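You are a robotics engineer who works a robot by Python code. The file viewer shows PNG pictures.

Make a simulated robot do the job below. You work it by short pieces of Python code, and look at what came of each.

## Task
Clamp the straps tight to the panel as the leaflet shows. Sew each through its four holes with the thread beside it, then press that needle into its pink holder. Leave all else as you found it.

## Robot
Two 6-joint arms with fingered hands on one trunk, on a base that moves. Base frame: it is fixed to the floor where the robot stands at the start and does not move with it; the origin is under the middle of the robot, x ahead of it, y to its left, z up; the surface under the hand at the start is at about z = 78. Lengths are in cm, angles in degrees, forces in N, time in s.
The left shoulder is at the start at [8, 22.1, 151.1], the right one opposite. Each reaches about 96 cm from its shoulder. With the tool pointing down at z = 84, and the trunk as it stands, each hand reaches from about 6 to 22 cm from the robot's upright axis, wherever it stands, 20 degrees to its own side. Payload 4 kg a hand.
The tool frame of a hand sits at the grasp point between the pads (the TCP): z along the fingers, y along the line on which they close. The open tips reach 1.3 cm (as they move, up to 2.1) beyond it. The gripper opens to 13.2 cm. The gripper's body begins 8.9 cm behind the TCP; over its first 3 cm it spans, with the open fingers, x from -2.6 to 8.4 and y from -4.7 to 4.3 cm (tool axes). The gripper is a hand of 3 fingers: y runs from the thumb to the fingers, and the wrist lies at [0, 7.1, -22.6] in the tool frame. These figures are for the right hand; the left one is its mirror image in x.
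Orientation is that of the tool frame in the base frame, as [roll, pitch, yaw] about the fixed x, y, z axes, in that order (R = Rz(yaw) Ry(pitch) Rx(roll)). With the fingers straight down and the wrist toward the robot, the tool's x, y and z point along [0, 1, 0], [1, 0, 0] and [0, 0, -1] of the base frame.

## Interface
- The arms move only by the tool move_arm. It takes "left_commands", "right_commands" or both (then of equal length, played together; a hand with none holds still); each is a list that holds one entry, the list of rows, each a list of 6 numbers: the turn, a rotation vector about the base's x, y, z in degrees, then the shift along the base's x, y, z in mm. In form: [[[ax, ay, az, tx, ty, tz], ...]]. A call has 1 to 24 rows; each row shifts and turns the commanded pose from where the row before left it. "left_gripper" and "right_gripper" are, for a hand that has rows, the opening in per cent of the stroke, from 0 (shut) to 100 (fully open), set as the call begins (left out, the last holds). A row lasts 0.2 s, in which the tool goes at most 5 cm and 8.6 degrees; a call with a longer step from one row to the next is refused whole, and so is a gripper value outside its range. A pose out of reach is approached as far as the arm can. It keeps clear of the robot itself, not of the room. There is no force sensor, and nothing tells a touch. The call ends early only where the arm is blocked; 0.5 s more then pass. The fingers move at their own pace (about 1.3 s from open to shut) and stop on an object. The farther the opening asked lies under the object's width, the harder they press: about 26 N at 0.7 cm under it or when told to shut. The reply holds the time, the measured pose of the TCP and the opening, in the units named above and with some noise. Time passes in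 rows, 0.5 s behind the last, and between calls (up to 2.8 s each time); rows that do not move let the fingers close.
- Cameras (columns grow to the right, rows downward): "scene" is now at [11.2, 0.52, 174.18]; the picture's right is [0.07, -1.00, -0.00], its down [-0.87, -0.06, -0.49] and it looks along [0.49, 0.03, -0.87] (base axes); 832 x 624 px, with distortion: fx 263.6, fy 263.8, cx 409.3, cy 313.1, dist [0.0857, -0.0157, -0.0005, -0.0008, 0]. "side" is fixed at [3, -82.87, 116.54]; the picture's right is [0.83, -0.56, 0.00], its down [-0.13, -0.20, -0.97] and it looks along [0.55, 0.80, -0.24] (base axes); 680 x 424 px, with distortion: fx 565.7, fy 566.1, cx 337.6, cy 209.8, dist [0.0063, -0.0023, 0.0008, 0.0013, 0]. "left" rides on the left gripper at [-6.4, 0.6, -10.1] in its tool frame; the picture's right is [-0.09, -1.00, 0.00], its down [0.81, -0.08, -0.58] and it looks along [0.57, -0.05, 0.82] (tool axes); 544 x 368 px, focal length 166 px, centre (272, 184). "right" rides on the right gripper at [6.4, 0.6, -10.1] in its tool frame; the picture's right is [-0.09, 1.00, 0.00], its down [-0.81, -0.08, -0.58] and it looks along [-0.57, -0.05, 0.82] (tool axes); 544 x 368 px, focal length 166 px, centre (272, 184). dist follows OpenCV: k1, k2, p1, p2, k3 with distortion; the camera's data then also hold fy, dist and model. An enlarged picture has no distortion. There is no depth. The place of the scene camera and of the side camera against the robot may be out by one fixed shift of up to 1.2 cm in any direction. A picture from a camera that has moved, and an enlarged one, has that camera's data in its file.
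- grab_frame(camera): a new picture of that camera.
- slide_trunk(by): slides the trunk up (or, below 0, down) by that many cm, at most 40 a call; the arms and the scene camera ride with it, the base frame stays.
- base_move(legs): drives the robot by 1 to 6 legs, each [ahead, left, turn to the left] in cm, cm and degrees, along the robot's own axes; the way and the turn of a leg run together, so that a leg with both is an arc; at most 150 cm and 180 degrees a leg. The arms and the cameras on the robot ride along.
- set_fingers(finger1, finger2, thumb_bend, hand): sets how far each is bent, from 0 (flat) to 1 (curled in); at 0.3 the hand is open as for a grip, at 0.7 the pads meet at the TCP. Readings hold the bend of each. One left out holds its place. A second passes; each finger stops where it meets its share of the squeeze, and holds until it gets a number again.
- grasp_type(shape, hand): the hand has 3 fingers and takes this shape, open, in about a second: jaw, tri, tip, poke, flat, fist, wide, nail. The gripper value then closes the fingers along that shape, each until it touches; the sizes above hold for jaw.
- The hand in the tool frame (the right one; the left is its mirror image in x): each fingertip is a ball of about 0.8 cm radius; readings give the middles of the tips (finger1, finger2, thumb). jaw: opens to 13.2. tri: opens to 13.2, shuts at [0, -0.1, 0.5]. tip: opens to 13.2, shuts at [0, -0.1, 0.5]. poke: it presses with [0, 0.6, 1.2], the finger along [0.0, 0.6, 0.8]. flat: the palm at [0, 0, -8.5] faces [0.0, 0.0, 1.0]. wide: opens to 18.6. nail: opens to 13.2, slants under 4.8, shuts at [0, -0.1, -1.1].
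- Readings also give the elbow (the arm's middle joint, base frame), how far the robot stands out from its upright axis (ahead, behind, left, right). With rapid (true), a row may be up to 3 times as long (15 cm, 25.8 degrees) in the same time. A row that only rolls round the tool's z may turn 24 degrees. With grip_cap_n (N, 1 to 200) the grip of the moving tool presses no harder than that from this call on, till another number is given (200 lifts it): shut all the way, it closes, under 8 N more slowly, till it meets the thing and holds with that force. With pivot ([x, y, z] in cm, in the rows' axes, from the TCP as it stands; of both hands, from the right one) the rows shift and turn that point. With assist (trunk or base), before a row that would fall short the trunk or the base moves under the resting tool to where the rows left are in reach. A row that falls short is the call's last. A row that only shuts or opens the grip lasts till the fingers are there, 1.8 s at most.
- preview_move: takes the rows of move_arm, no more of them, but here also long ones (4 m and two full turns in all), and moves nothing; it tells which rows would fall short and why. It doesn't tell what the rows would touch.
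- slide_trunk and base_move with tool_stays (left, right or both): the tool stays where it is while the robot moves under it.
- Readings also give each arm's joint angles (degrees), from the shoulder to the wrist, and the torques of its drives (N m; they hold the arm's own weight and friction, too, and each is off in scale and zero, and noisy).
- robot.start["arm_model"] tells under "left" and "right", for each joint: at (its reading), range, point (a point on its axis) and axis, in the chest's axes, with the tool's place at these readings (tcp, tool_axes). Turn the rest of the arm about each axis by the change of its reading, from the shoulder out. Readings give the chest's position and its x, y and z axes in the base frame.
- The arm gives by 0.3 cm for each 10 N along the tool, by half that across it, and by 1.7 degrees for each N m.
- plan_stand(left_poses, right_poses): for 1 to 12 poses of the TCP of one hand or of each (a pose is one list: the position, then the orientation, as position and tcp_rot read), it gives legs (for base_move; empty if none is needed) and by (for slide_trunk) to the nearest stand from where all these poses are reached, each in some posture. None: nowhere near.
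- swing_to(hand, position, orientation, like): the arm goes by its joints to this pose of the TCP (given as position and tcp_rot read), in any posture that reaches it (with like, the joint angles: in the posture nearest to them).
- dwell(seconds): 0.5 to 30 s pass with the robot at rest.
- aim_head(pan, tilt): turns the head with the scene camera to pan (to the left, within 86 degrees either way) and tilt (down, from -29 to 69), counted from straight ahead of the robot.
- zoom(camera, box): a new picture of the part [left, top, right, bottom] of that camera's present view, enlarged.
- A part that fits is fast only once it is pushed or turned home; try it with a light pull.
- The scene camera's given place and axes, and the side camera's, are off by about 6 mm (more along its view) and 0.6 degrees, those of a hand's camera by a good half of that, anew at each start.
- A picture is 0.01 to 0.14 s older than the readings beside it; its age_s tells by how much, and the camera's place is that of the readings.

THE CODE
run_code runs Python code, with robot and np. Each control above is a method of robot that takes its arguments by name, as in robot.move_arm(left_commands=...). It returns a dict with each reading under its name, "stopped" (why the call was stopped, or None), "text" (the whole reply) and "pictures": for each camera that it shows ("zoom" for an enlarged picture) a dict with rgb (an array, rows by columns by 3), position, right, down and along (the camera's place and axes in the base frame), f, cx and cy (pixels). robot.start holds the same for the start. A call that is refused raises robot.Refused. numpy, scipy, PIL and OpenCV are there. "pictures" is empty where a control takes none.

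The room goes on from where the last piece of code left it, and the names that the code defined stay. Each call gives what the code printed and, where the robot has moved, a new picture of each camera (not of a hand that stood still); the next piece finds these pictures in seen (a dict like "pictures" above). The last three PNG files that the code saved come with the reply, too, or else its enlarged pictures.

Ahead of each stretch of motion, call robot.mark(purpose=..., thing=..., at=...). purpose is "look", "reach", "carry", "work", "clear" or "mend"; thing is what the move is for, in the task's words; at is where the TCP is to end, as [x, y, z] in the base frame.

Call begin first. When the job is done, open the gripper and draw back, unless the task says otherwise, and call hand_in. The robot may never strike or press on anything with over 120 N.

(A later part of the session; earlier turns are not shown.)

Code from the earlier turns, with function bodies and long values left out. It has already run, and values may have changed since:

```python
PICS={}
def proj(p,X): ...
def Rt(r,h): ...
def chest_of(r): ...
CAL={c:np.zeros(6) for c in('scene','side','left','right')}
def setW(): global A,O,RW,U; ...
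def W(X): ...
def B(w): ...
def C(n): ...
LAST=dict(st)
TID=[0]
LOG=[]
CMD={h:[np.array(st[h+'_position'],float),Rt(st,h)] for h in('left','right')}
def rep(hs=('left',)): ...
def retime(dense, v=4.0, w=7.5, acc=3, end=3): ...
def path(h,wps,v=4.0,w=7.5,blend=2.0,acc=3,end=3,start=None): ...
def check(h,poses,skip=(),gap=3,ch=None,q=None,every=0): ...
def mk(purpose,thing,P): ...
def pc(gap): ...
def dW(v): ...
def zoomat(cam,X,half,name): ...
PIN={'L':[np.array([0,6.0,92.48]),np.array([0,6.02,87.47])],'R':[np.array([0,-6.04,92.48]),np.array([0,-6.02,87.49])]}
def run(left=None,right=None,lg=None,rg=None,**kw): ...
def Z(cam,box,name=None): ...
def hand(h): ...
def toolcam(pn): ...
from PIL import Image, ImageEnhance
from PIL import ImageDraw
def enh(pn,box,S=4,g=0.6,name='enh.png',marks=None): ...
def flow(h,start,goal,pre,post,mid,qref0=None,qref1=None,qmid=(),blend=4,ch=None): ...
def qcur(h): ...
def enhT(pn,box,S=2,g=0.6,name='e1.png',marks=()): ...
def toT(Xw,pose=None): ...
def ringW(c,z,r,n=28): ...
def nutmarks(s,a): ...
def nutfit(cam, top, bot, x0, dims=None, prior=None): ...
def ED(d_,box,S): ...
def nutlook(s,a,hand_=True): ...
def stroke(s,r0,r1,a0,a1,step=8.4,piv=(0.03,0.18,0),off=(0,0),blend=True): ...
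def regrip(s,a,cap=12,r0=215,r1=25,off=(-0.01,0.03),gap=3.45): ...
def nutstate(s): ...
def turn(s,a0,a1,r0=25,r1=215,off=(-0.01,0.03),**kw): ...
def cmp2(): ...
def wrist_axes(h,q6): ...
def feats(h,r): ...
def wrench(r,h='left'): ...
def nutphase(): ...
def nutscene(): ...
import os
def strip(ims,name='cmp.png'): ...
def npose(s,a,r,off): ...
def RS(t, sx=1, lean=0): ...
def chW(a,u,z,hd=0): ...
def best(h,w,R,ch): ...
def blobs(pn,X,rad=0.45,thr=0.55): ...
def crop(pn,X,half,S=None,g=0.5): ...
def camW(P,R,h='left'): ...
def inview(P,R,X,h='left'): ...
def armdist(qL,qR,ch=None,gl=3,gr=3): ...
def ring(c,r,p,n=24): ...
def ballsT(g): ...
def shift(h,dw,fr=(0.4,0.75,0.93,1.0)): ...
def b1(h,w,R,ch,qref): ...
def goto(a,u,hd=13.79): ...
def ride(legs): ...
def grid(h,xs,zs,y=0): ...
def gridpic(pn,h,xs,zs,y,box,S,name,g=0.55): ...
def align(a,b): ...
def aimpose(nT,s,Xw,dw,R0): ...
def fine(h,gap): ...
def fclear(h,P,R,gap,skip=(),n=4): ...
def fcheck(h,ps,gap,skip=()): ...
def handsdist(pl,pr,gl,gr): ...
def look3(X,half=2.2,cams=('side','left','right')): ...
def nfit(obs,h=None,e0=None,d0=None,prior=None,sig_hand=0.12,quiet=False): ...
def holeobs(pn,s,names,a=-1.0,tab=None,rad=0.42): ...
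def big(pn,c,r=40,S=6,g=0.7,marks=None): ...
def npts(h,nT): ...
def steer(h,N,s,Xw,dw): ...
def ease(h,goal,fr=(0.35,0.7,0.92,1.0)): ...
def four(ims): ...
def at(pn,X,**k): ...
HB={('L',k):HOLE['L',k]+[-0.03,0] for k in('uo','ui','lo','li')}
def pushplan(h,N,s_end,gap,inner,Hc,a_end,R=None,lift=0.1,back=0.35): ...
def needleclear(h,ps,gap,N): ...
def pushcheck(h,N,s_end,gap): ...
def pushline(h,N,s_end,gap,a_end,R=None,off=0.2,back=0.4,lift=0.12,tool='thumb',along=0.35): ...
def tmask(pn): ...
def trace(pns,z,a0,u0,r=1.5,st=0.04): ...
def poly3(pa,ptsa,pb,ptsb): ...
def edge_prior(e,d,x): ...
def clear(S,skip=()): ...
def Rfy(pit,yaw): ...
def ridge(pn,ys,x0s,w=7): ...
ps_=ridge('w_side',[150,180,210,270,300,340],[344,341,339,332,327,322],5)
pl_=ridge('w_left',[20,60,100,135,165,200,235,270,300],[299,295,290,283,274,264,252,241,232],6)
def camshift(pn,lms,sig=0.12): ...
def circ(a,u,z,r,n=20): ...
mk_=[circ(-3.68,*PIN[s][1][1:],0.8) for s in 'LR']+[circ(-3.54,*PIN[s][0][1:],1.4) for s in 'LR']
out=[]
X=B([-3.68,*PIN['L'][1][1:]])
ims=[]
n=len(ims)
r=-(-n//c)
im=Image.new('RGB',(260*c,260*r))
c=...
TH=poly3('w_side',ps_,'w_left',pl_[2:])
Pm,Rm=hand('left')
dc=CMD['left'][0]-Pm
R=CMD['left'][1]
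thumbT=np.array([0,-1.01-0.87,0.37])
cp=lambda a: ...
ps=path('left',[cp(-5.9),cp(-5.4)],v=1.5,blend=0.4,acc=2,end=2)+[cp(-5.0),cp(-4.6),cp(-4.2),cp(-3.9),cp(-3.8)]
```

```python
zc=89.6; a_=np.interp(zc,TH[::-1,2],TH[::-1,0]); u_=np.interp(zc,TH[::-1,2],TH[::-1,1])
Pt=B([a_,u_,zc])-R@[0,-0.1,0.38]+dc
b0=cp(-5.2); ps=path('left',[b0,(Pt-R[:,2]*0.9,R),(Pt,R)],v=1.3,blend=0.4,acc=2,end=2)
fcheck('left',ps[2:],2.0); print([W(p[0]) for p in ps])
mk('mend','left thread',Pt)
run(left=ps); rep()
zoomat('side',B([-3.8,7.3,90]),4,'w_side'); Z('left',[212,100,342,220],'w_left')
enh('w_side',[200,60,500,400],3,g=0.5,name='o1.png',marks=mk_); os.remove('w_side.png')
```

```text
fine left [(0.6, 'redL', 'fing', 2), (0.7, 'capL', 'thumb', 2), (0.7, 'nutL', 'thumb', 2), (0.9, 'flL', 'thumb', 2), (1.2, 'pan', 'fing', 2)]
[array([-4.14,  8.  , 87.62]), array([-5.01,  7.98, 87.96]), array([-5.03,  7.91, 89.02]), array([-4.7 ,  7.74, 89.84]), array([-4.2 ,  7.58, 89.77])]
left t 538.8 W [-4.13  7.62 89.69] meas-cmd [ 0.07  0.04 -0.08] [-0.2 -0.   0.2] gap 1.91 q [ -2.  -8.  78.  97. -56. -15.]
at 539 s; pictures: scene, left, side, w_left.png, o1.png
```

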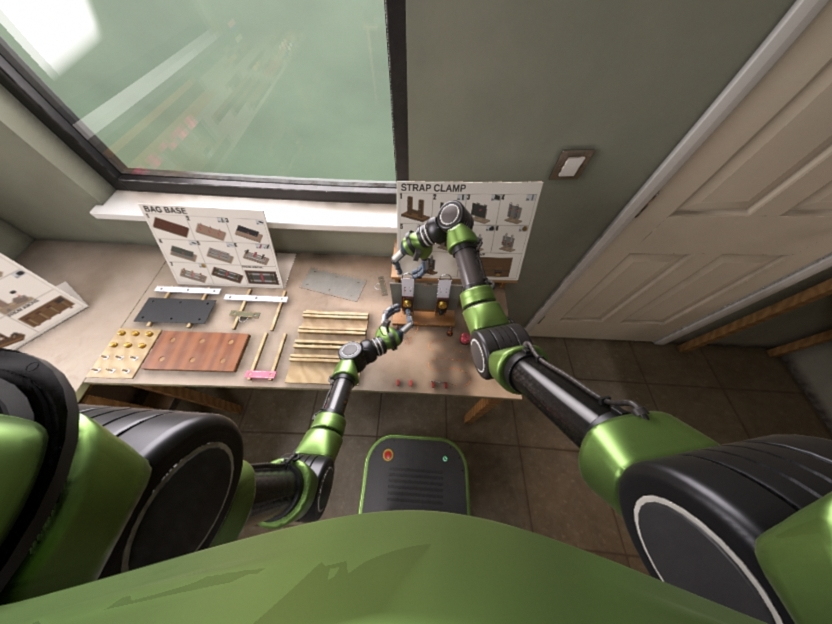

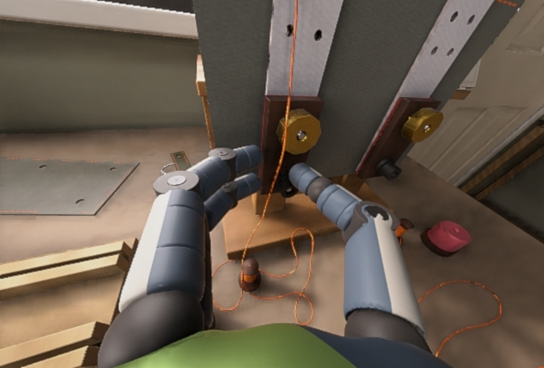

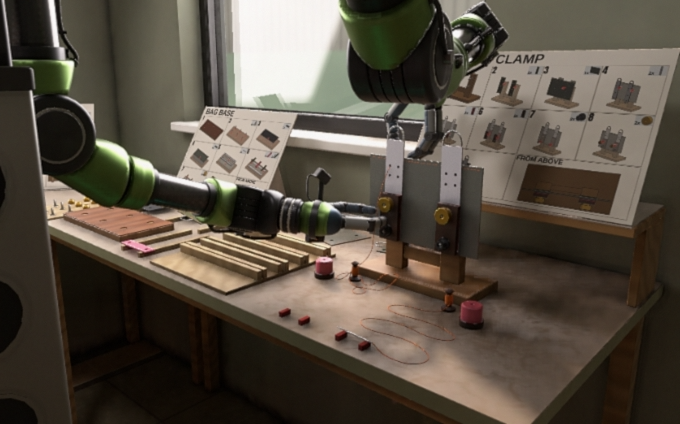

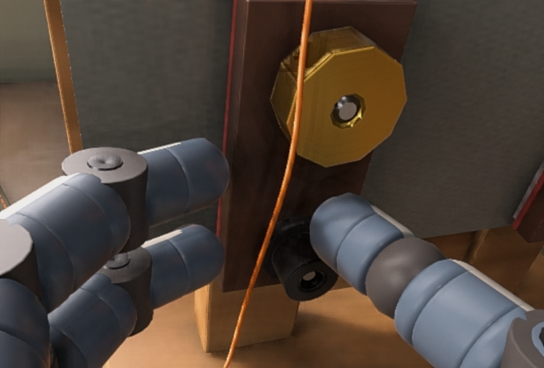

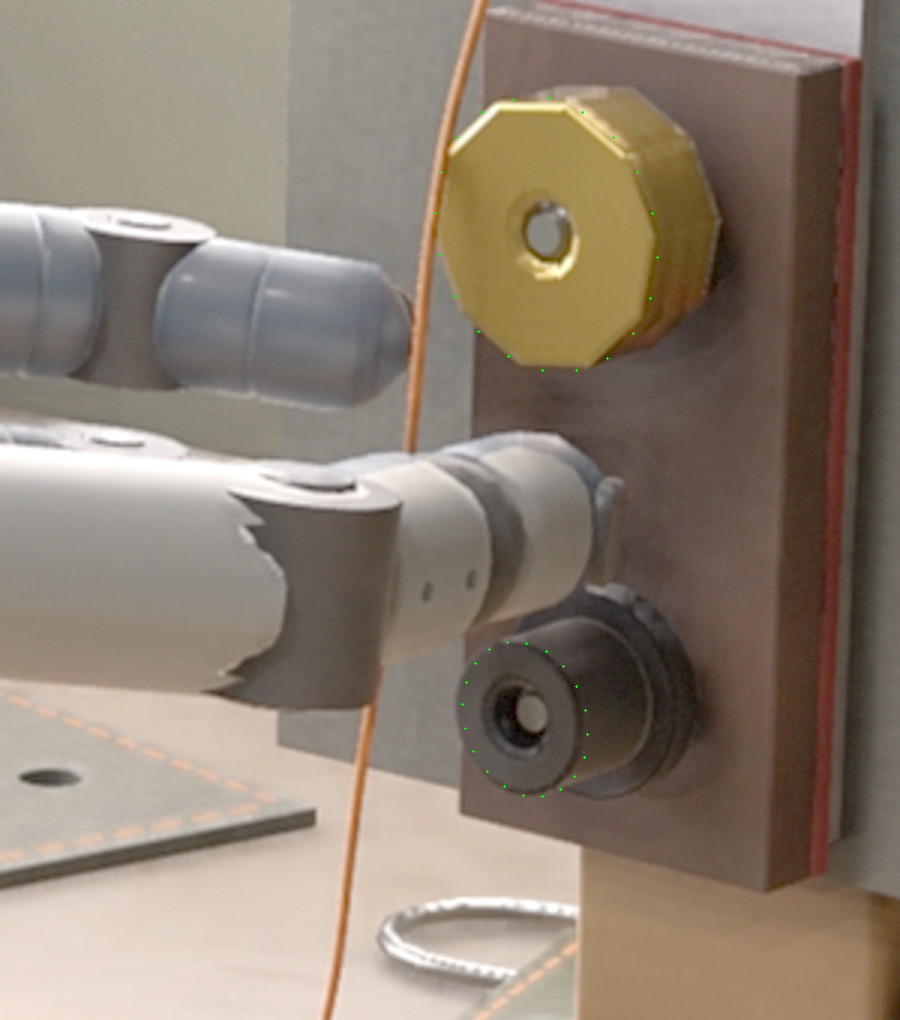

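```python
zoomat('side',B([-3.8,7.3,90]),4,'w_side'); Z('left',[212,100,342,220],'w_left')
camshift('w_left',[([-3.52,*PIN['L'][0][1:]],(346,106.5)),([-3.72,*PIN['L'][1][1:]],(309,277))],sig=0.1)
ps_=ridge('w_side',[150,180,205,300,330],[342,339,337,323,319],4); pl_=ridge('w_left',[20,100,140,170,200,235,270,300,335],[307,300,295,289,280,269,257,246,236],5)
TH=poly3('w_side',ps_,'w_left',pl_); Pm,Rm=hand('left'); print([(Rm.T@(B(w)-Pm)).round(2) for w in TH]); os.remove('w_side.png'); os.remove('w_left.png')
```

```text
shift [ 0.03  0.03 -0.11] res [-0.4  0.5  0.4 -0.4]
(341.19490565961956, 150) [-3.9   7.22 91.96] 0.0
(338.549652006782, 180) [-3.94  7.27 91.02] 0.01
(336.33652995374894, 205) [-3.9   7.37 90.21] 0.0
(321.9503584885704, 300) [-3.89  7.86 87.11] 0.0
(317.3498329274103, 330) [-3.94  7.97 86.13] 0.01
[array([-2.36, -0.28,  0.07]), array([-1.42, -0.25,  0.15]), array([-0.62, -0.14,  0.26]), array([2.47, 0.34, 0.55]), array([3.45, 0.44, 0.6 ])]
at 545 s; pictures: 1120_zoom.png, 1121_zoom.png
```

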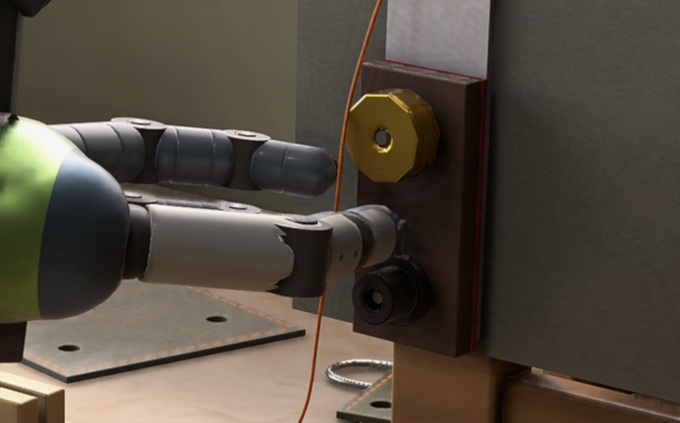

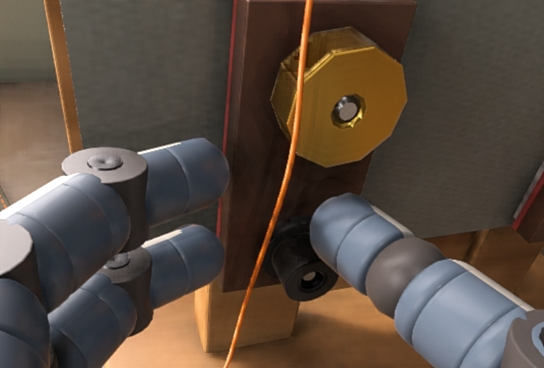

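```python
P,R=CMD['left']
run(left=[(P-R[:,2]*0.07,R)],lg=0,grip_cap_n=10); rep(); print(LAST['left_fingertips'])
Z('left',[212,100,342,220],'w_left0')
mk('mend','left needle',P+dW([-4.1,0.5,0.6]))
run(left=shift('left',[-4.1,0.5,0.6],(0.15,0.4,0.62,0.8,0.93,1.0))); rep()
Z('left',[212,100,342,220],'w_left'); Z('right',[222,112,332,218],'v_right')
```

```text
left t 548.9 W [-4.18  7.62 89.7 ] meas-cmd [ 0.08  0.02 -0.08] [-0.2 -0.   0.2] gap 0.0 q [ -2.  -8.  78.  97. -56. -15.]
[[-1.24, 0.53, 0.44], [1.15, 0.57, 0.54], [-0.02, -0.21, 0.33]]
left t 550.9 W [-8.27  8.08 90.33] meas-cmd [ 0.09 -0.02 -0.05] [-0.2 -0.   0.2] gap 0.0 q [ -2. -14.  84.  96. -56. -15.]
at 551 s; pictures: scene, left, side, w_left0.png, w_left.png, v_right.png
```

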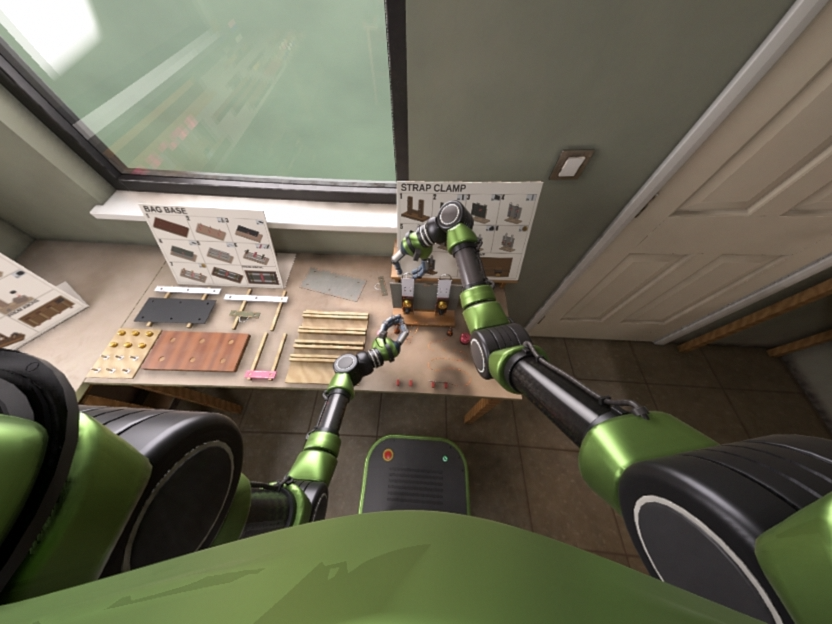

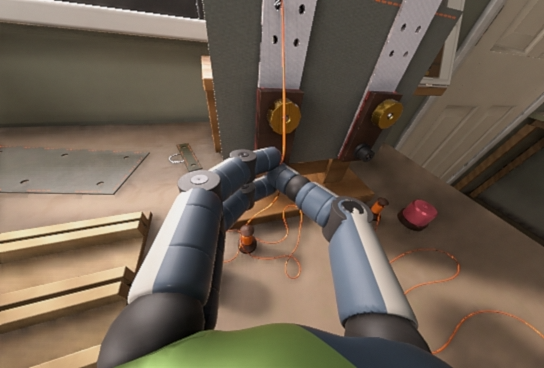

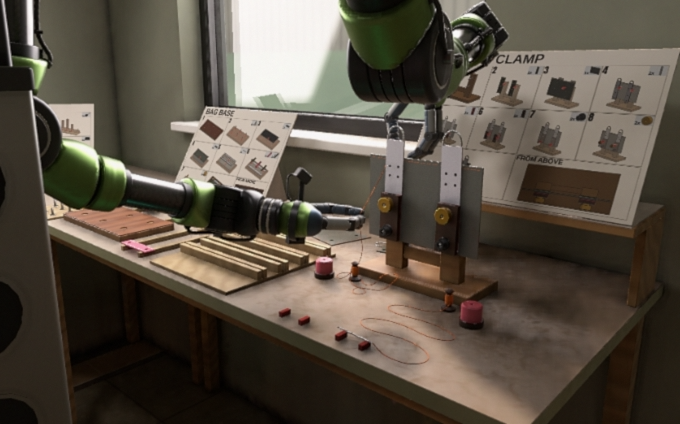

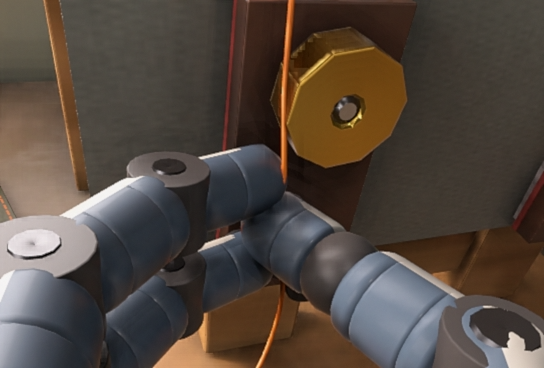

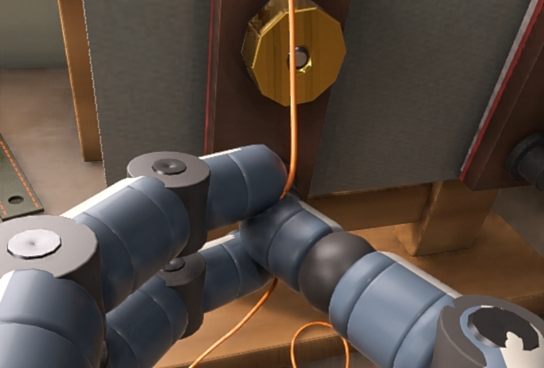

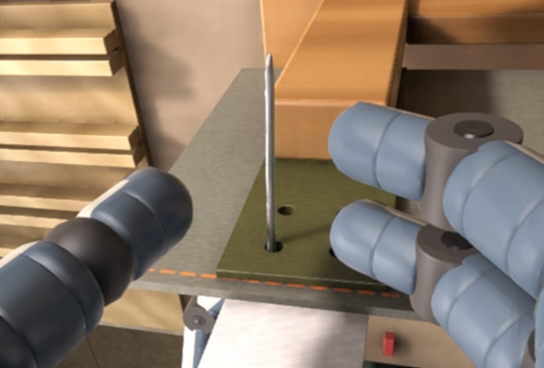

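```python
look3([-1.5,6.8,99.3],cams=('side',)); Z('right',[222,112,332,218],'v_right'); Z('left',[230,0,330,68],'v_left2')
four([big('v_side',(345,215)),big('v_right',(270,75)),big('v_left2',(262,50),r=50,S=5),big('v_right',(275,235))])
for f in('v_left2','v_right'): os.remove(f+'.png')
```

```text
at 555 s; pictures: v_side.png, o1.png
```

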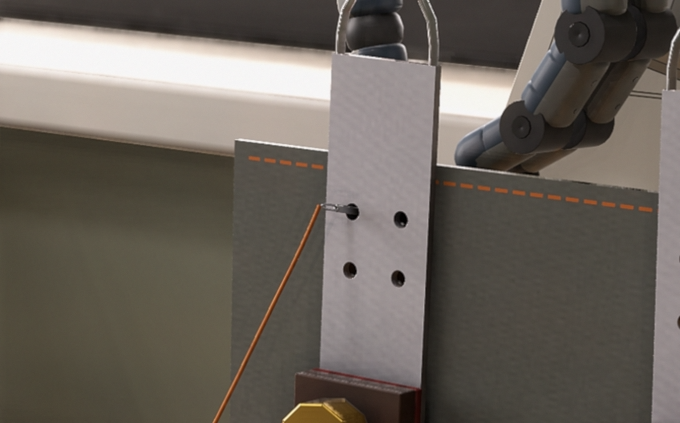

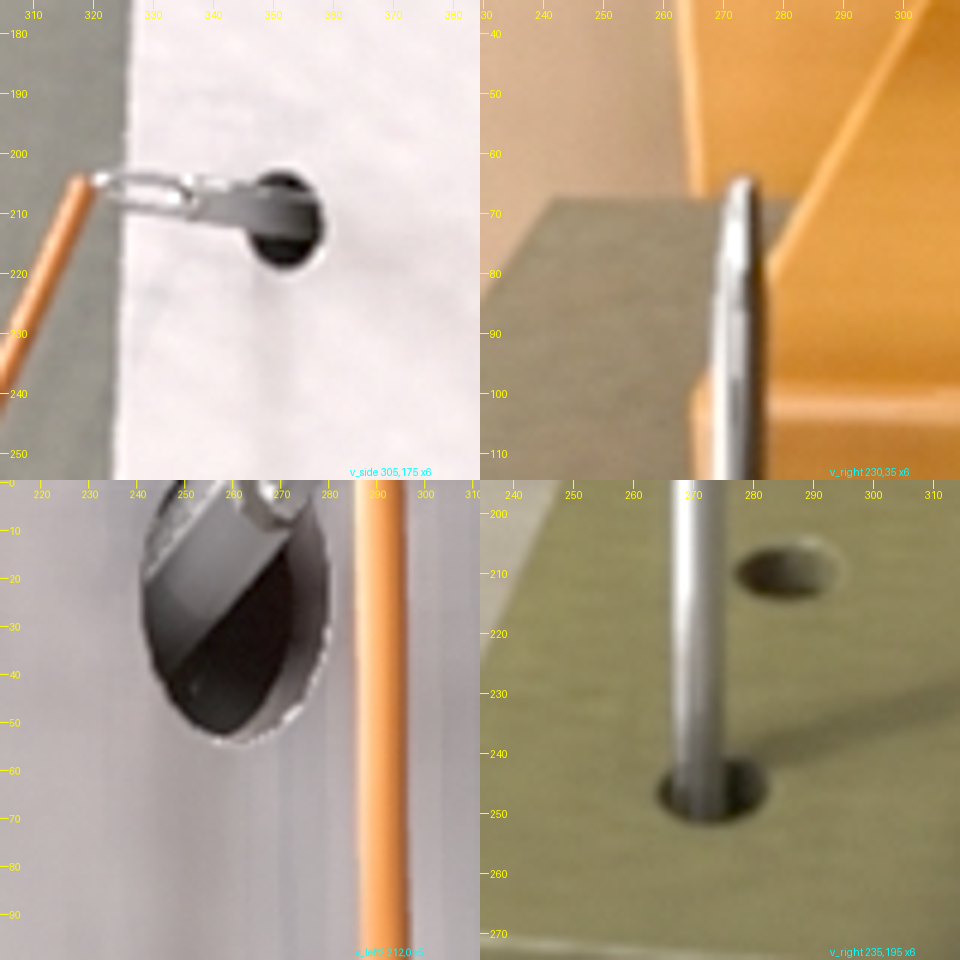

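```python
obs=[('v_right',np.r_[-0.2,HB['L','uo']],(273.2,246.2),0.7),('v_right',np.r_[-0.2,HB['L','lo']],(286,209.7),0.7),('v_right','tip',(273.2,65)),('v_right','on',(271.2,240)),('v_side','eye',(318.7,204.5),0.7),('v_side','sh',(336.5,207.3),1),('v_side','on',(350,209.5),0.7)]
N=nfit(obs,'right',B([-2.6,6.8,99.8]),dW([0.95,0,-0.3]))
Z('right',[207,122,347,217],'f_r'); g=LAST['right_finger_gap']; print(LAST['right_fingertips'])
bT=np.array([[1.2,g/2+0.8,0.5],[-1.2,g/2+0.8,0.5],[0,-g/2-0.87,0.38]]); tc=toolcam('f_r')
enhT('f_r',[0,40,544,300],3,g=0.6,name='o1.png',marks=[ring(b,0.82,tc) for b in bT]); os.remove('f_r.png')
```

```text
eye [-2.5   6.85 99.64] tip [ 4.54  6.64 98.13] dir [0.977, -0.029, -0.21] 
  offs L [ 0. -0. -0.] R [-0.    0.11  0.06] side [-0.    0.01  0.  ] scene [0. 0. 0.] 
  res [-0.2  0.1 -0.1  0.   0.1 -0.1 -0.1  0.7  0.2 -1.3 -0.2  0.2] sd [0.04 0.04 0.04 0.01 0.02]
   right tool frame: eye [-5.19 -0.08  2.68] tip [1.91 0.54 3.72] dir [0.986, 0.085, 0.144]
[[1.2, 2.34, 0.5], [-1.25, 2.34, 0.5], [0.01, -2.46, 0.37]]
at 558 s; pictures: o1.png
```

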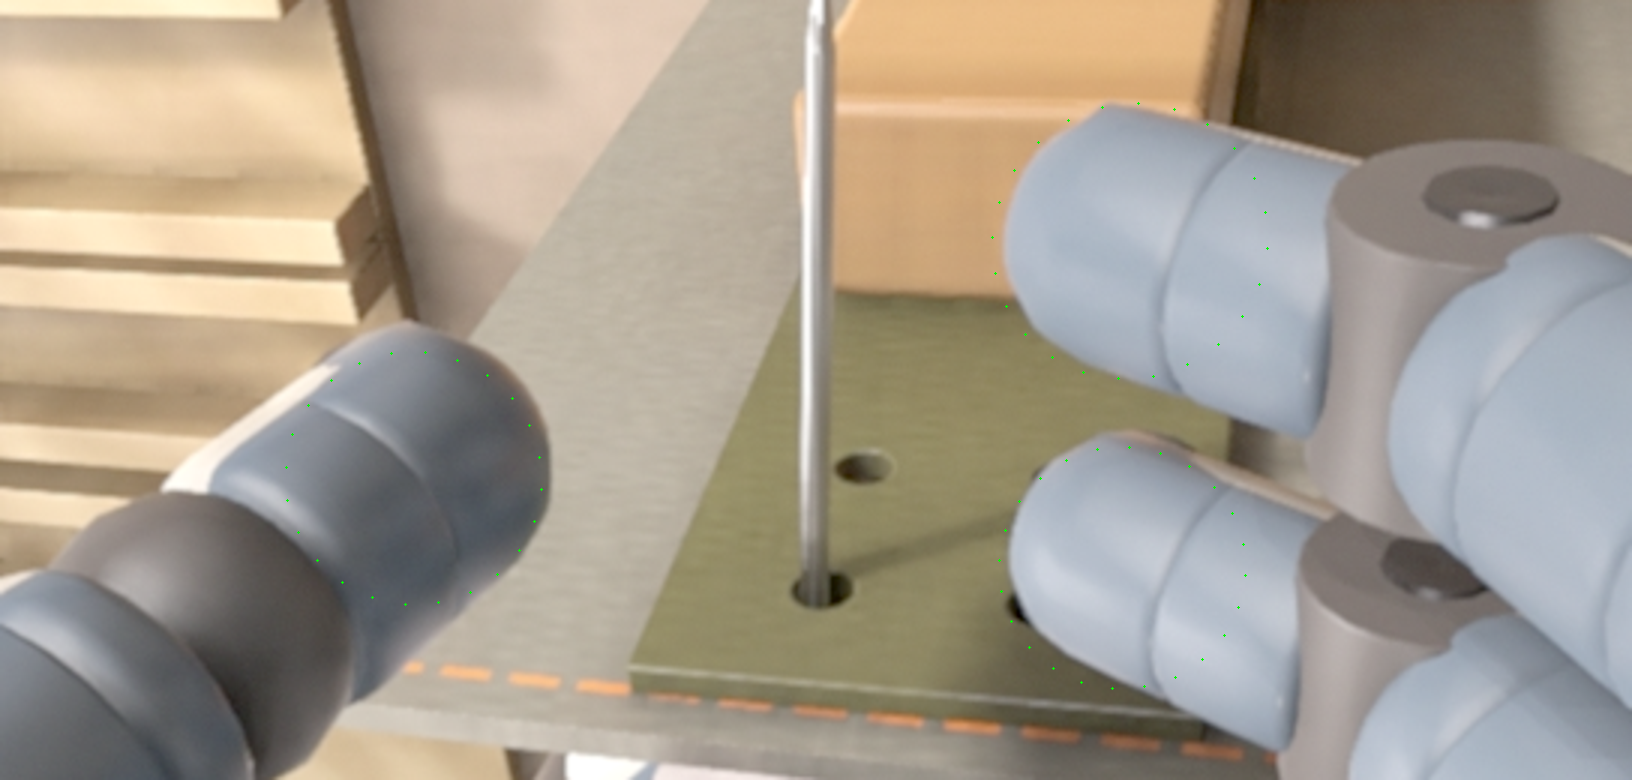

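```python
CAL['right']=CAL['right']+np.array([-0.06,0.06,0,0,0,0])
N=nfit(obs,'right',B([-2.6,6.8,99.8]),dW([0.95,0,-0.3]))
def grippose(h,N,s,R0,sx=1,yz=(-0.08,0.43)):
    """commanded pose with needle point s under the thumb; tool x = sx * needle direction"""
    dc=CMD[h][0]-(hand(h)[0]+N['off'][h]); R=align(R0[:,0],sx*N['d'])@R0
    return N['e']+s*N['d']-R@[0,*yz]+dc,R
g=grippose('right',N,5.4,RS(-15)); print(W(g[0]),fclear('right',*g,1.6))
ps=path('right',[(g[0]-g[1][:,2]*1.2,g[1]),g],v=1.2,w=4,blend=0.5,acc=2,end=3); check('right',ps,gap=1.6); print(needleclear('right',ps,1.6,N))
mk('reach','left needle',g[0])
run(right=ps,rg=pc(1.6)); rep(('right',))
look3([-1.5,6.8,99.3],cams=('side',)); Z('right',[222,112,332,228],'v_right'); os.remove('v_side.png')
```

```text
eye [-2.5   6.85 99.64] tip [ 4.54  6.64 98.13] dir [0.977, -0.029, -0.21] 
  offs L [-0. -0.  0.] R [0.04 0.05 0.01] side [-0.    0.01  0.  ] scene [0. 0. 0.] 
  res [-0.1  0.1 -0.1 -0.   0.1 -0.1 -0.1  0.7  0.2 -1.3 -0.2  0.2] sd [0.04 0.04 0.04 0.01 0.02]
   right tool frame: eye [-5.23 -0.14  2.65] tip [1.87 0.47 3.69] dir [0.986, 0.085, 0.144]
[ 2.84  6.46 99.11] [(0.7, 'gL', 'hub'), (0.8, 'pan', 'hub'), (1.0, 'sL', 'hub'), (2.4, 'leaflet', 'cam')]
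right 5 rows; ikerr 0.0 joint margin (np.float64(27.1), 0, array([-15.,  37.,  64.,  54., -88., 112.])) max step 6 end q [-14.  41.  52.  55. -86. 112.] 
   clear [(0.8, 'gL', 'tip', 4), (1.0, 'pan', 'tip', 4), (1.2, 'sL', 'tip', 4)]
[(1.84, 'fing'), (1.4, 'fing'), (0.96, 'thumb'), (0.64, 'thumb'), (0.59, 'thumb')]
right t 559.2 W [ 2.99  6.59 99.02] meas-cmd [ 0.14  0.13 -0.09] [-0. -0. -0.] gap 1.56 q [-14.  41.  54.  55. -86. 113.]
at 560 s; pictures: scene, right, side, v_right.png
```

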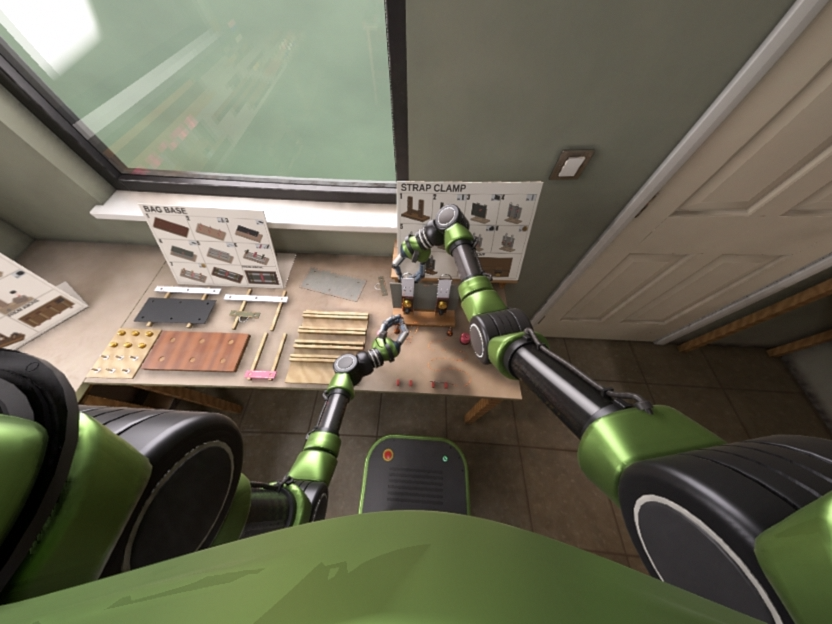

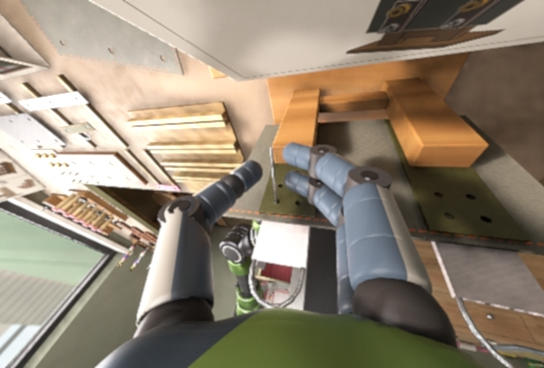

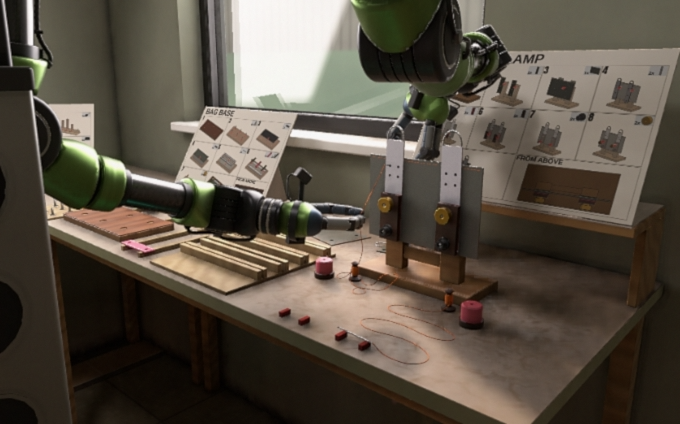

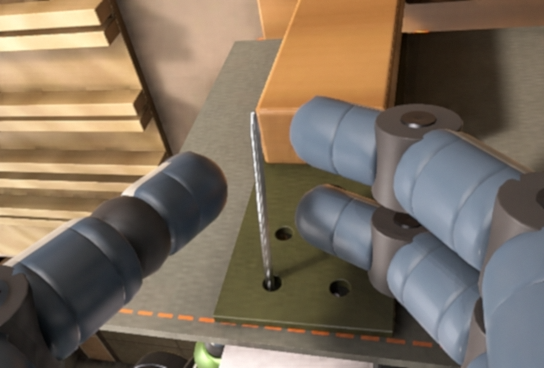

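```python
look3([-1.5,6.8,99.3],cams=('side',)); Z('right',[222,112,332,228],'v_right')
four([big('v_side',(345,215)),big('v_right',(255,125)),big('v_right',(280,260)),big('v_right',(335,280))])
print(holeobs('v_right','L',('lo','ui'),a=-0.2,tab=HB,rad=0.36))
for f in('v_side','v_right'): os.remove(f+'.png')
```

```text
[('v_right', array([-0.2 ,  6.73, 97.47]), array([282.45, 233.68]), 0.7), ('v_right', array([-0.2 ,  4.91, 99.23]), array([342.39, 288.59]), 0.7)]
at 563 s; pictures: o1.png
```

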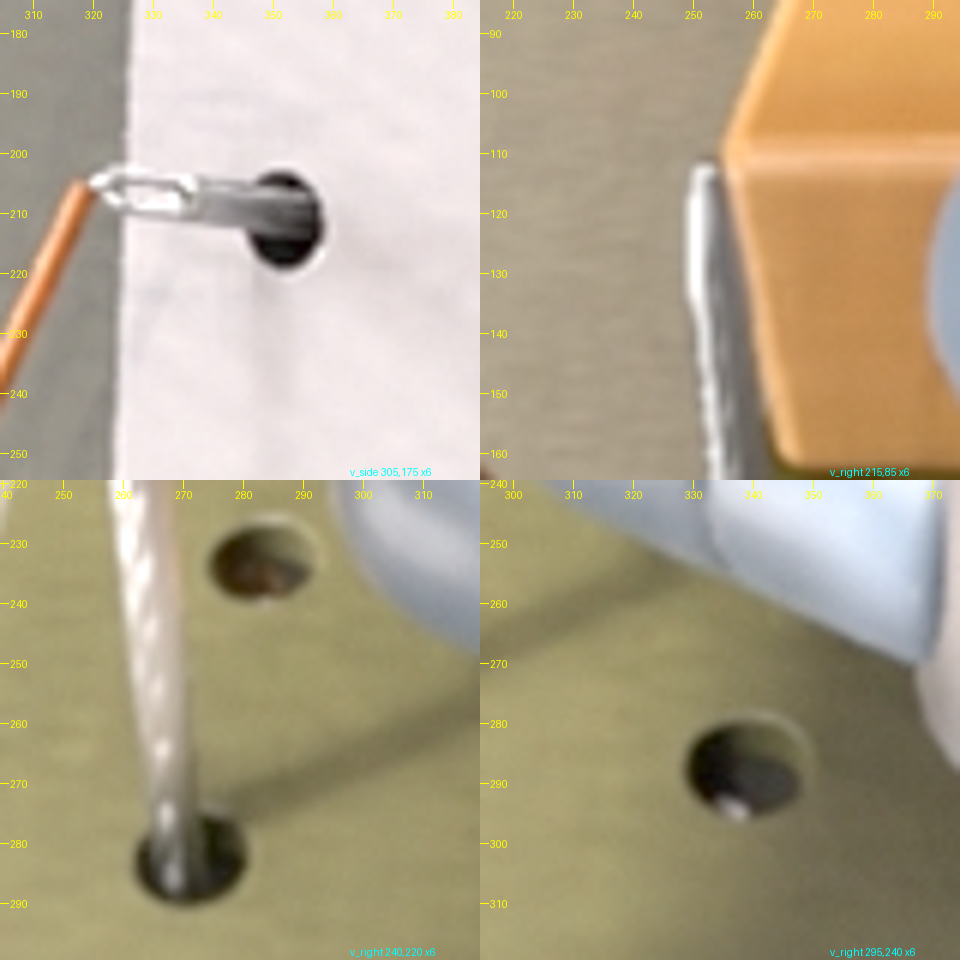

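```python
obs=[('v_right',np.r_[-0.2,HB['L','uo']],(271.3,282.7),0.7),('v_right',np.r_[-0.2,HB['L','lo']],(283.5,232.5),0.7),('v_right',np.r_[-0.2,HB['L','ui']],(339,287),0.7),('v_right','tip',(253.3,113)),('v_right','on',(268.3,272)),('v_side','eye',(318.5,205.2),0.7),('v_side','sh',(336.3,207.3),1),('v_side','on',(350,209.3),0.7)]
N=nfit(obs,'right',N['e'],N['d'])
print([ (N['eT']+N['dT']*((x-N['eT'][0])/N['dT'][0])).round(2) for x in(-1.2,0,1.2)])
# post corners as depth check
for uv,w in (((255.5,110),[2,8,94.4]),((264.5,162),[-0.2,8,94.4])): print(uv,proj(C('v_right'),B(w)-N['off']['right']))
```

```text
eye [-2.49  6.87 99.62] tip [ 4.58  6.59 98.28] dir [0.982, -0.039, -0.185] 
  offs L [-0.  0.  0.] R [-0.07  0.06 -0.  ] side [-0.01  0.01  0.01] scene [0. 0. 0.] 
  res [ 0.4 -0.4  0.4  0.4 -0.9  0.3  0.  -0.2 -0.3  0.5  0.4 -1.2 -0.   0.5] sd [0.05 0.05 0.04 0.01 0.02]
   right tool frame: eye [-5.38 -0.08  0.54] tip [ 1.82 -0.05  0.35] dir [1.0, 0.004, -0.026]
[array([-1.2 , -0.06,  0.43]), array([ 0.  , -0.05,  0.4 ]), array([ 1.2 , -0.05,  0.37])]
(255.5, 110) [253.77 107.35]
(264.5, 162) [265.08 162.46]
at 566 s; pictures: none, as the robot has not moved
```

```python
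run(right=[tuple(CMD['right'])],rg=0,grip_cap_n=5); rep(('right',)); print(LAST['right_fingertips'],LAST['left_fingertips'])
look3([-1.5,6.8,99.3],cams=('side',)); Z('right',[222,112,332,228],'v_right')
```

```text
right t 570.0 W [ 2.96  6.61 98.99] meas-cmd [ 0.12  0.15 -0.12] [-0. -0. -0.] gap 0.0 q [-15.  40.  54.  55. -86. 113.]
[[1.29, 0.55, 0.53], [-1.13, 0.67, 0.64], [0.06, -0.93, 0.4]] [[-1.24, 0.53, 0.44], [1.15, 0.57, 0.54], [-0.02, -0.21, 0.33]]
at 570 s; pictures: scene, right, side, v_side.png, v_right.png
```

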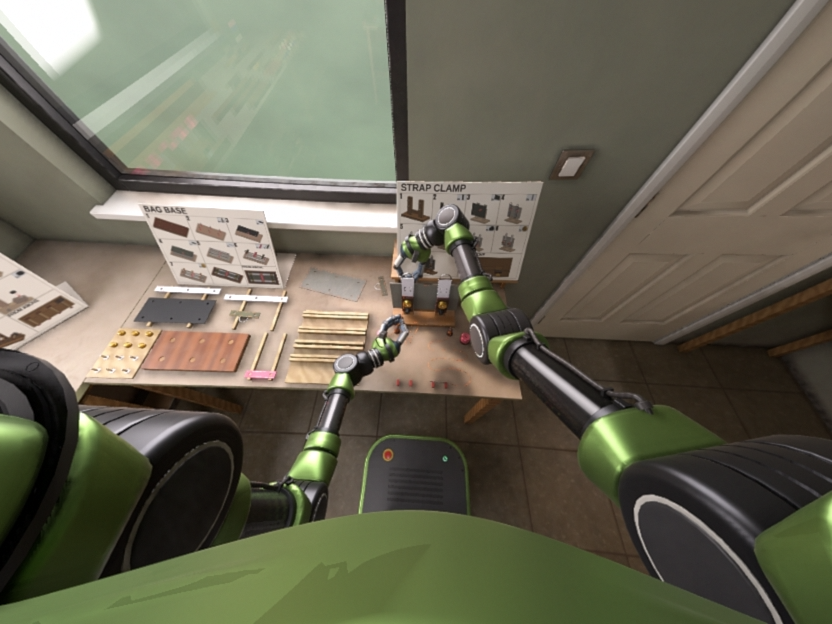

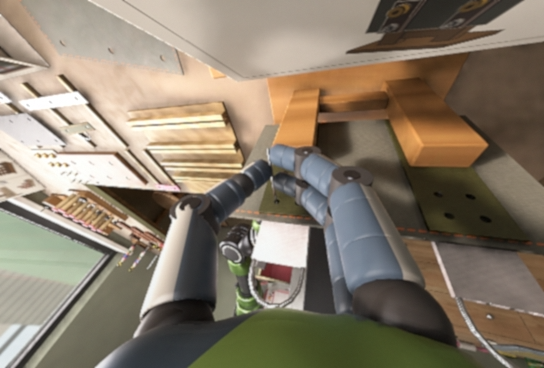

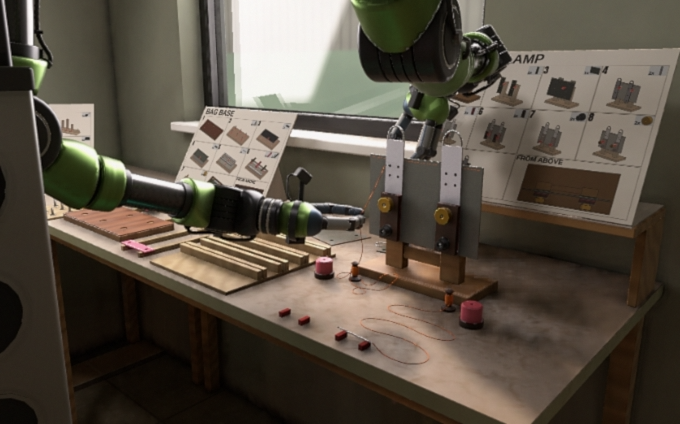

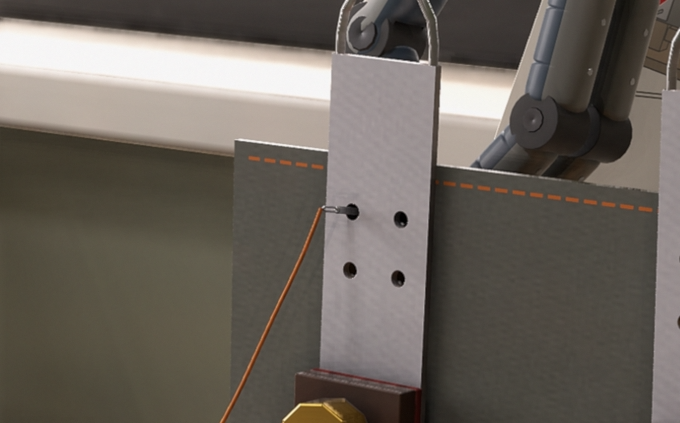

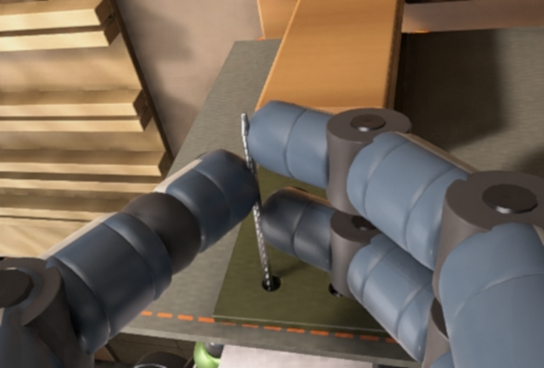

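```python
obs=[('v_right',np.r_[-0.2,HB['L','uo']],(271.3,282.7),0.7),('v_right',np.r_[-0.2,HB['L','lo']],(283.5,232.5),0.7),('v_right',np.r_[-0.2,HB['L','ui']],(339,287),0.7),('v_right','tip',(244.5,114)),('v_right','on',(267.5,272)),('v_side','eye',(321,208.5),1),('v_side','on',(350,211),1)]
N=nfit(obs,'right',N['e'],N['d']); NT={'eT':N['eT'],'dT':N['dT']}
def outpath(h,N,Hc,s_lead,a_end,level=0.6,n=10):
    """draw the needle out along a until the trailing end (s_lead) is at a_end, turning it toward level about the hole"""
    e,d=N['e'],N['d']; s0=(Hc[0]-W(e)[0])/(d@A); X0=W(e+s0*d); sg=np.sign(d@A); out=[]
    L=abs(a_end-W(e+s_lead*d)[0])
    for f in np.linspace(0,1,n)[1:]:
        k=min(1,f/0.7); dd=RW.T@d*(1-k*level)+np.array([sg,0,0])*k*level; dd/=np.linalg.norm(dd)
        s=s0+(s_lead-s0)/abs(s_lead-s0)*L*f
        out.append(steer(h,N,s,X0+(np.array(Hc)-X0)*k,dd))
    return out
po=outpath('right',N,[-0.6,6.82,99.29],0,0.6,level=0.8)
print([W(p[0]) for p in po]); fcheck('right',po,0)
ch=chest_of(LAST)
for w,Rr in (([8,-14,122],RS(-35,lean=-15)),([7,-18,120],RS(-45,lean=-15)),([6,-20,116],RS(-45,lean=-10)),([6,-22,114],RS(-45,lean=-10))):
    eye=B(w)+Rr@NT['eT']; print(w,b1('right',w,Rr,ch,qcur('right')),round(np.linalg.norm(eye-B([-0.2,6.8,99.3])),1),W(eye),fclear('right',B(w),Rr,0,n=2))
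```

```text
eye [-2.47  6.82 99.52] tip [ 4.64  6.75 98.41] dir [0.988, -0.01, -0.154] 
  offs L [ 0. -0. -0.] R [-0.07  0.06  0.01] side [-0.01  0.01  0.01] scene [0. 0. 0.] 
  res [ 0.3 -0.4  0.3  0.3 -0.9  0.4 -0.1 -0.1 -0.4 -0.4  0.3  0.6] sd [0.06 0.06 0.05 0.02 0.02]
   right tool frame: eye [-5.33  0.    0.61] tip [ 1.86 -0.23  0.25] dir [0.998, -0.032, -0.05]
[array([ 3.19,  6.47, 99.14]), array([ 3.53,  6.47, 99.18]), array([ 3.87,  6.48, 99.24]), array([ 4.22,  6.48, 99.31]), array([ 4.56,  6.49, 99.4 ]), array([ 4.9,  6.5, 99.5]), array([ 5.24,  6.5 , 99.52]), array([ 5.58,  6.5 , 99.51]), array([ 5.92,  6.5 , 99.5 ])]
  fine right [(1.0, 'gL', 'hub', 0), (1.2, 'pan', 'hub', 0), (1.4, 'sL', 'hub', 0), (1.6, 'leaflet', 'cam', 8), (3.3, 'postL', 'fing', 0)]
[8, -14, 122] (18, [11, 39, 86, 78, -97, 112]) 29.0 [  3.01 -12.87 120.39] [(11.7, 'leaflet', 'fing'), (11.8, 'wall', 'cam')]
[7, -18, 120] (18, [17, 36, 82, 89, -97, 107]) 30.4 [  2.01 -16.61 118.61] [(11.3, 'leaflet', 'hub'), (12.8, 'wall', 'cam')]
[6, -20, 116] (13, [19, 37, 74, 90, -102, 103]) 30.1 [  0.86 -18.93 114.92] [(10.1, 'leaflet', 'hub'), (12.6, 'wall', 'cam')]
[6, -22, 114] (11, [21, 37, 70, 89, -104, 100]) 30.9 [  0.86 -20.93 112.92] [(9.1, 'leaflet', 'hub'), (12.6, 'wall', 'cam')]
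at 570 s; pictures: none, as the robot has not moved
```

```python
endR=(B([9,-18,122]),RS(-40,lean=-15))
d2=flow('right',po[-1],endR,dW([0.3,-0.6,3]),dW([0,1.5,-1]),[B([8.5,-2,111])],qref1=[11,39,86,78,-97,112],blend=3)
psR=[tuple(CMD['right'])]*3+retime([tuple(CMD['right'])]+po,v=0.7,w=3,acc=2,end=1)+retime(d2,v=2.6,w=6,acc=3,end=4)
waitL=(B([-9,10.5,100]),RS(65))
Pl,Rl=CMD['left']
dL=flow('left',(Pl,Rl),waitL,-Rl[:,2]*2.5,dW([-1,0,0]),[B([-12,10.5,95])],qref1=[0,15,90,25,-100,-85],blend=2)
psL=[(Pl,Rl)]+retime(dL,v=2,w=7,acc=2,end=3)
q1=check('left',psL,gap=2); fcheck('left',psL,2); q2=check('right',psR,gap=0); fcheck('right',psR,0); print(armdist(q1,q2),len(psL),len(psR))
mk('work','left thread, pulled through hole 1',endR[0])
run(left=psL,right=psR,lg=pc(2.0)); rep(('left','right')); print(LAST['right_fingertips'])
Z('side',[300,60,600,330],'w_side'); Z('right',[172,102,372,238],'v_right')
```

```text
left 23 rows; ikerr 0.0 joint margin (np.float64(6.7), 21, array([   7.,   10.,   97.,   26., -108.,  -89.])) max step 6 end q [   7.   11.   96.   26. -108.  -89.] 
   clear [(3.5, 'nutL', 'tip', 0), (4.2, 'capL', 'tip', 0), (4.6, 'flL', 'tip', 0), (6.0, 'rack', 'box', 7)]
  fine left [(3.3, 'nutL', 'fing', 0), (4.1, 'capL', 'fing', 0), (4.4, 'flL', 'fing', 0), (4.4, 'redL', 'fing', 0), (5.3, 'sL', 'fing', 0)]
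right 24 rows; ikerr 0.0 joint margin (np.float64(17.1), 23, array([ 15.,  41.,  80.,  84., -98., 108.])) max step 5 end q [ 15.  41.  80.  84. -98. 108.] 
   clear [(0.5, 'leaflet', 'cam', 7), (0.9, 'gL', 'tip', 0), (1.1, 'pan', 'tip', 0), (1.3, 'sL', 'tip', 0)]
  fine right [(0.6, 'gL', 'hub', 0), (0.8, 'pan', 'hub', 0), (1.0, 'sL', 'hub', 0), (1.6, 'leaflet', 'cam', 7), (3.2, 'postL', 'fing', 0)]
(np.float64(30.2), 'upper', 'upper') 23 24
left t 575.9 W [ -8.95  10.42 100.  ] meas-cmd [ 0.05 -0.08  0.  ] [-0.  -0.1 -0.1] gap 2.03 q [   7.   10.   97.   26. -108.  -89.]
right t 575.9 W [  8.99 -18.11 122.09] meas-cmd [-0.01 -0.11  0.09] [ 0.  -0.1  0.1] gap 0.0 q [ 16.  40.  82.  85. -98. 109.]
[[1.19, 0.29, 0.48], [-1.18, 0.21, 0.4], [-0.01, -0.64, 0.26]]
at 576 s; pictures: scene, right, left, side, w_side.png, v_right.png
```

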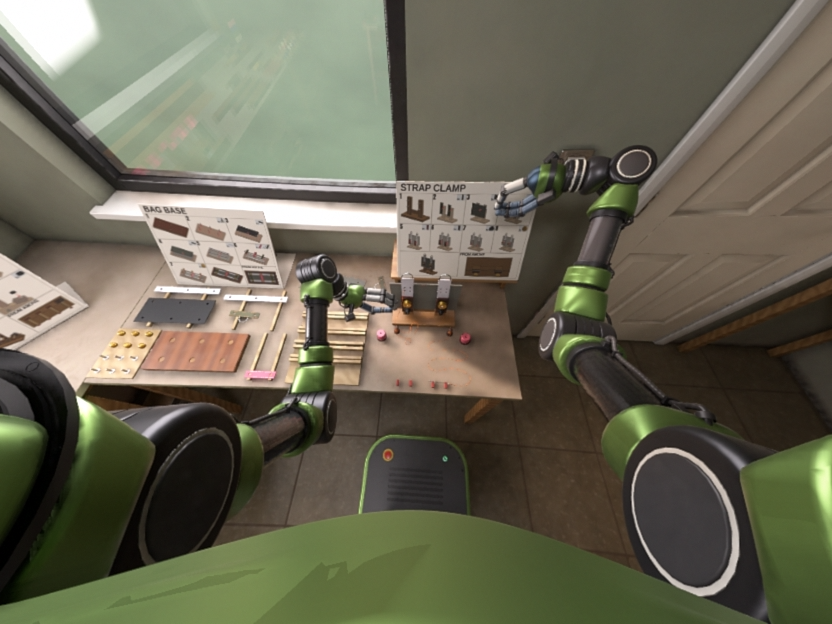

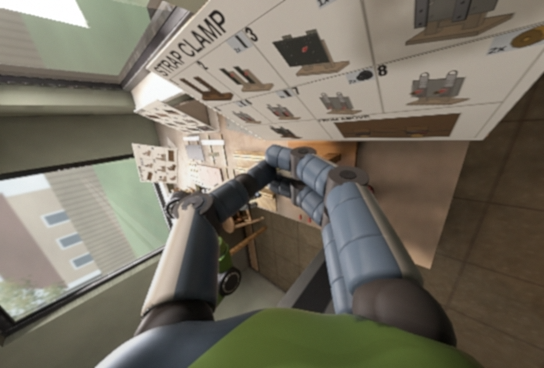

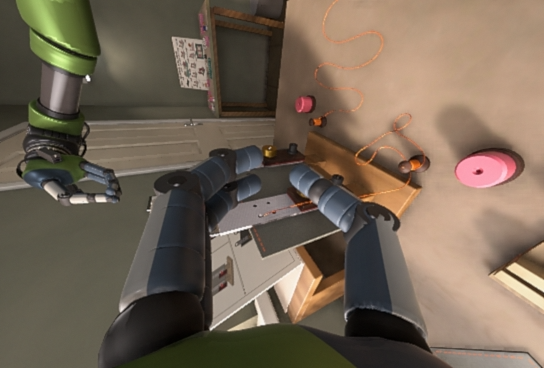

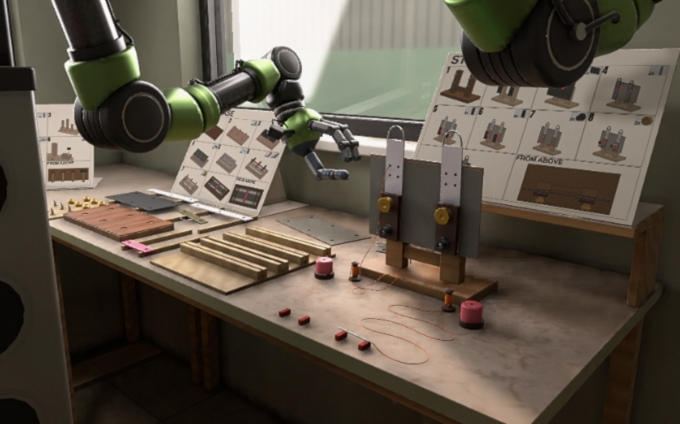

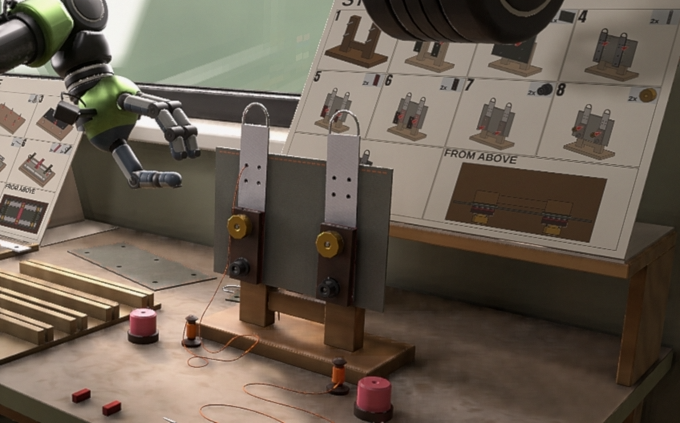

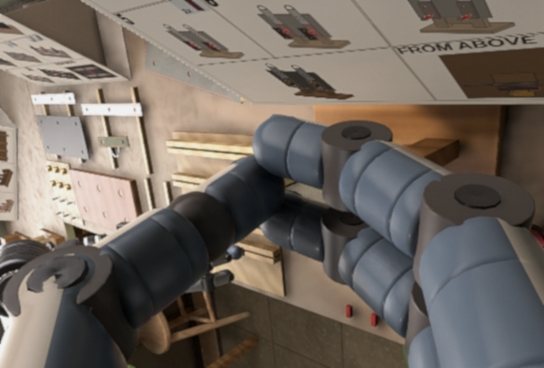

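```python
zoomat('right',B([1,5,92]),8,'v_right'); zoomat('side',B([-3,5,84]),7,'w_side'); zoomat('scene',B([-3,6,86]),7,'w_scene')
```

```text
at 580 s; pictures: v_right.png, w_side.png, w_scene.png
```

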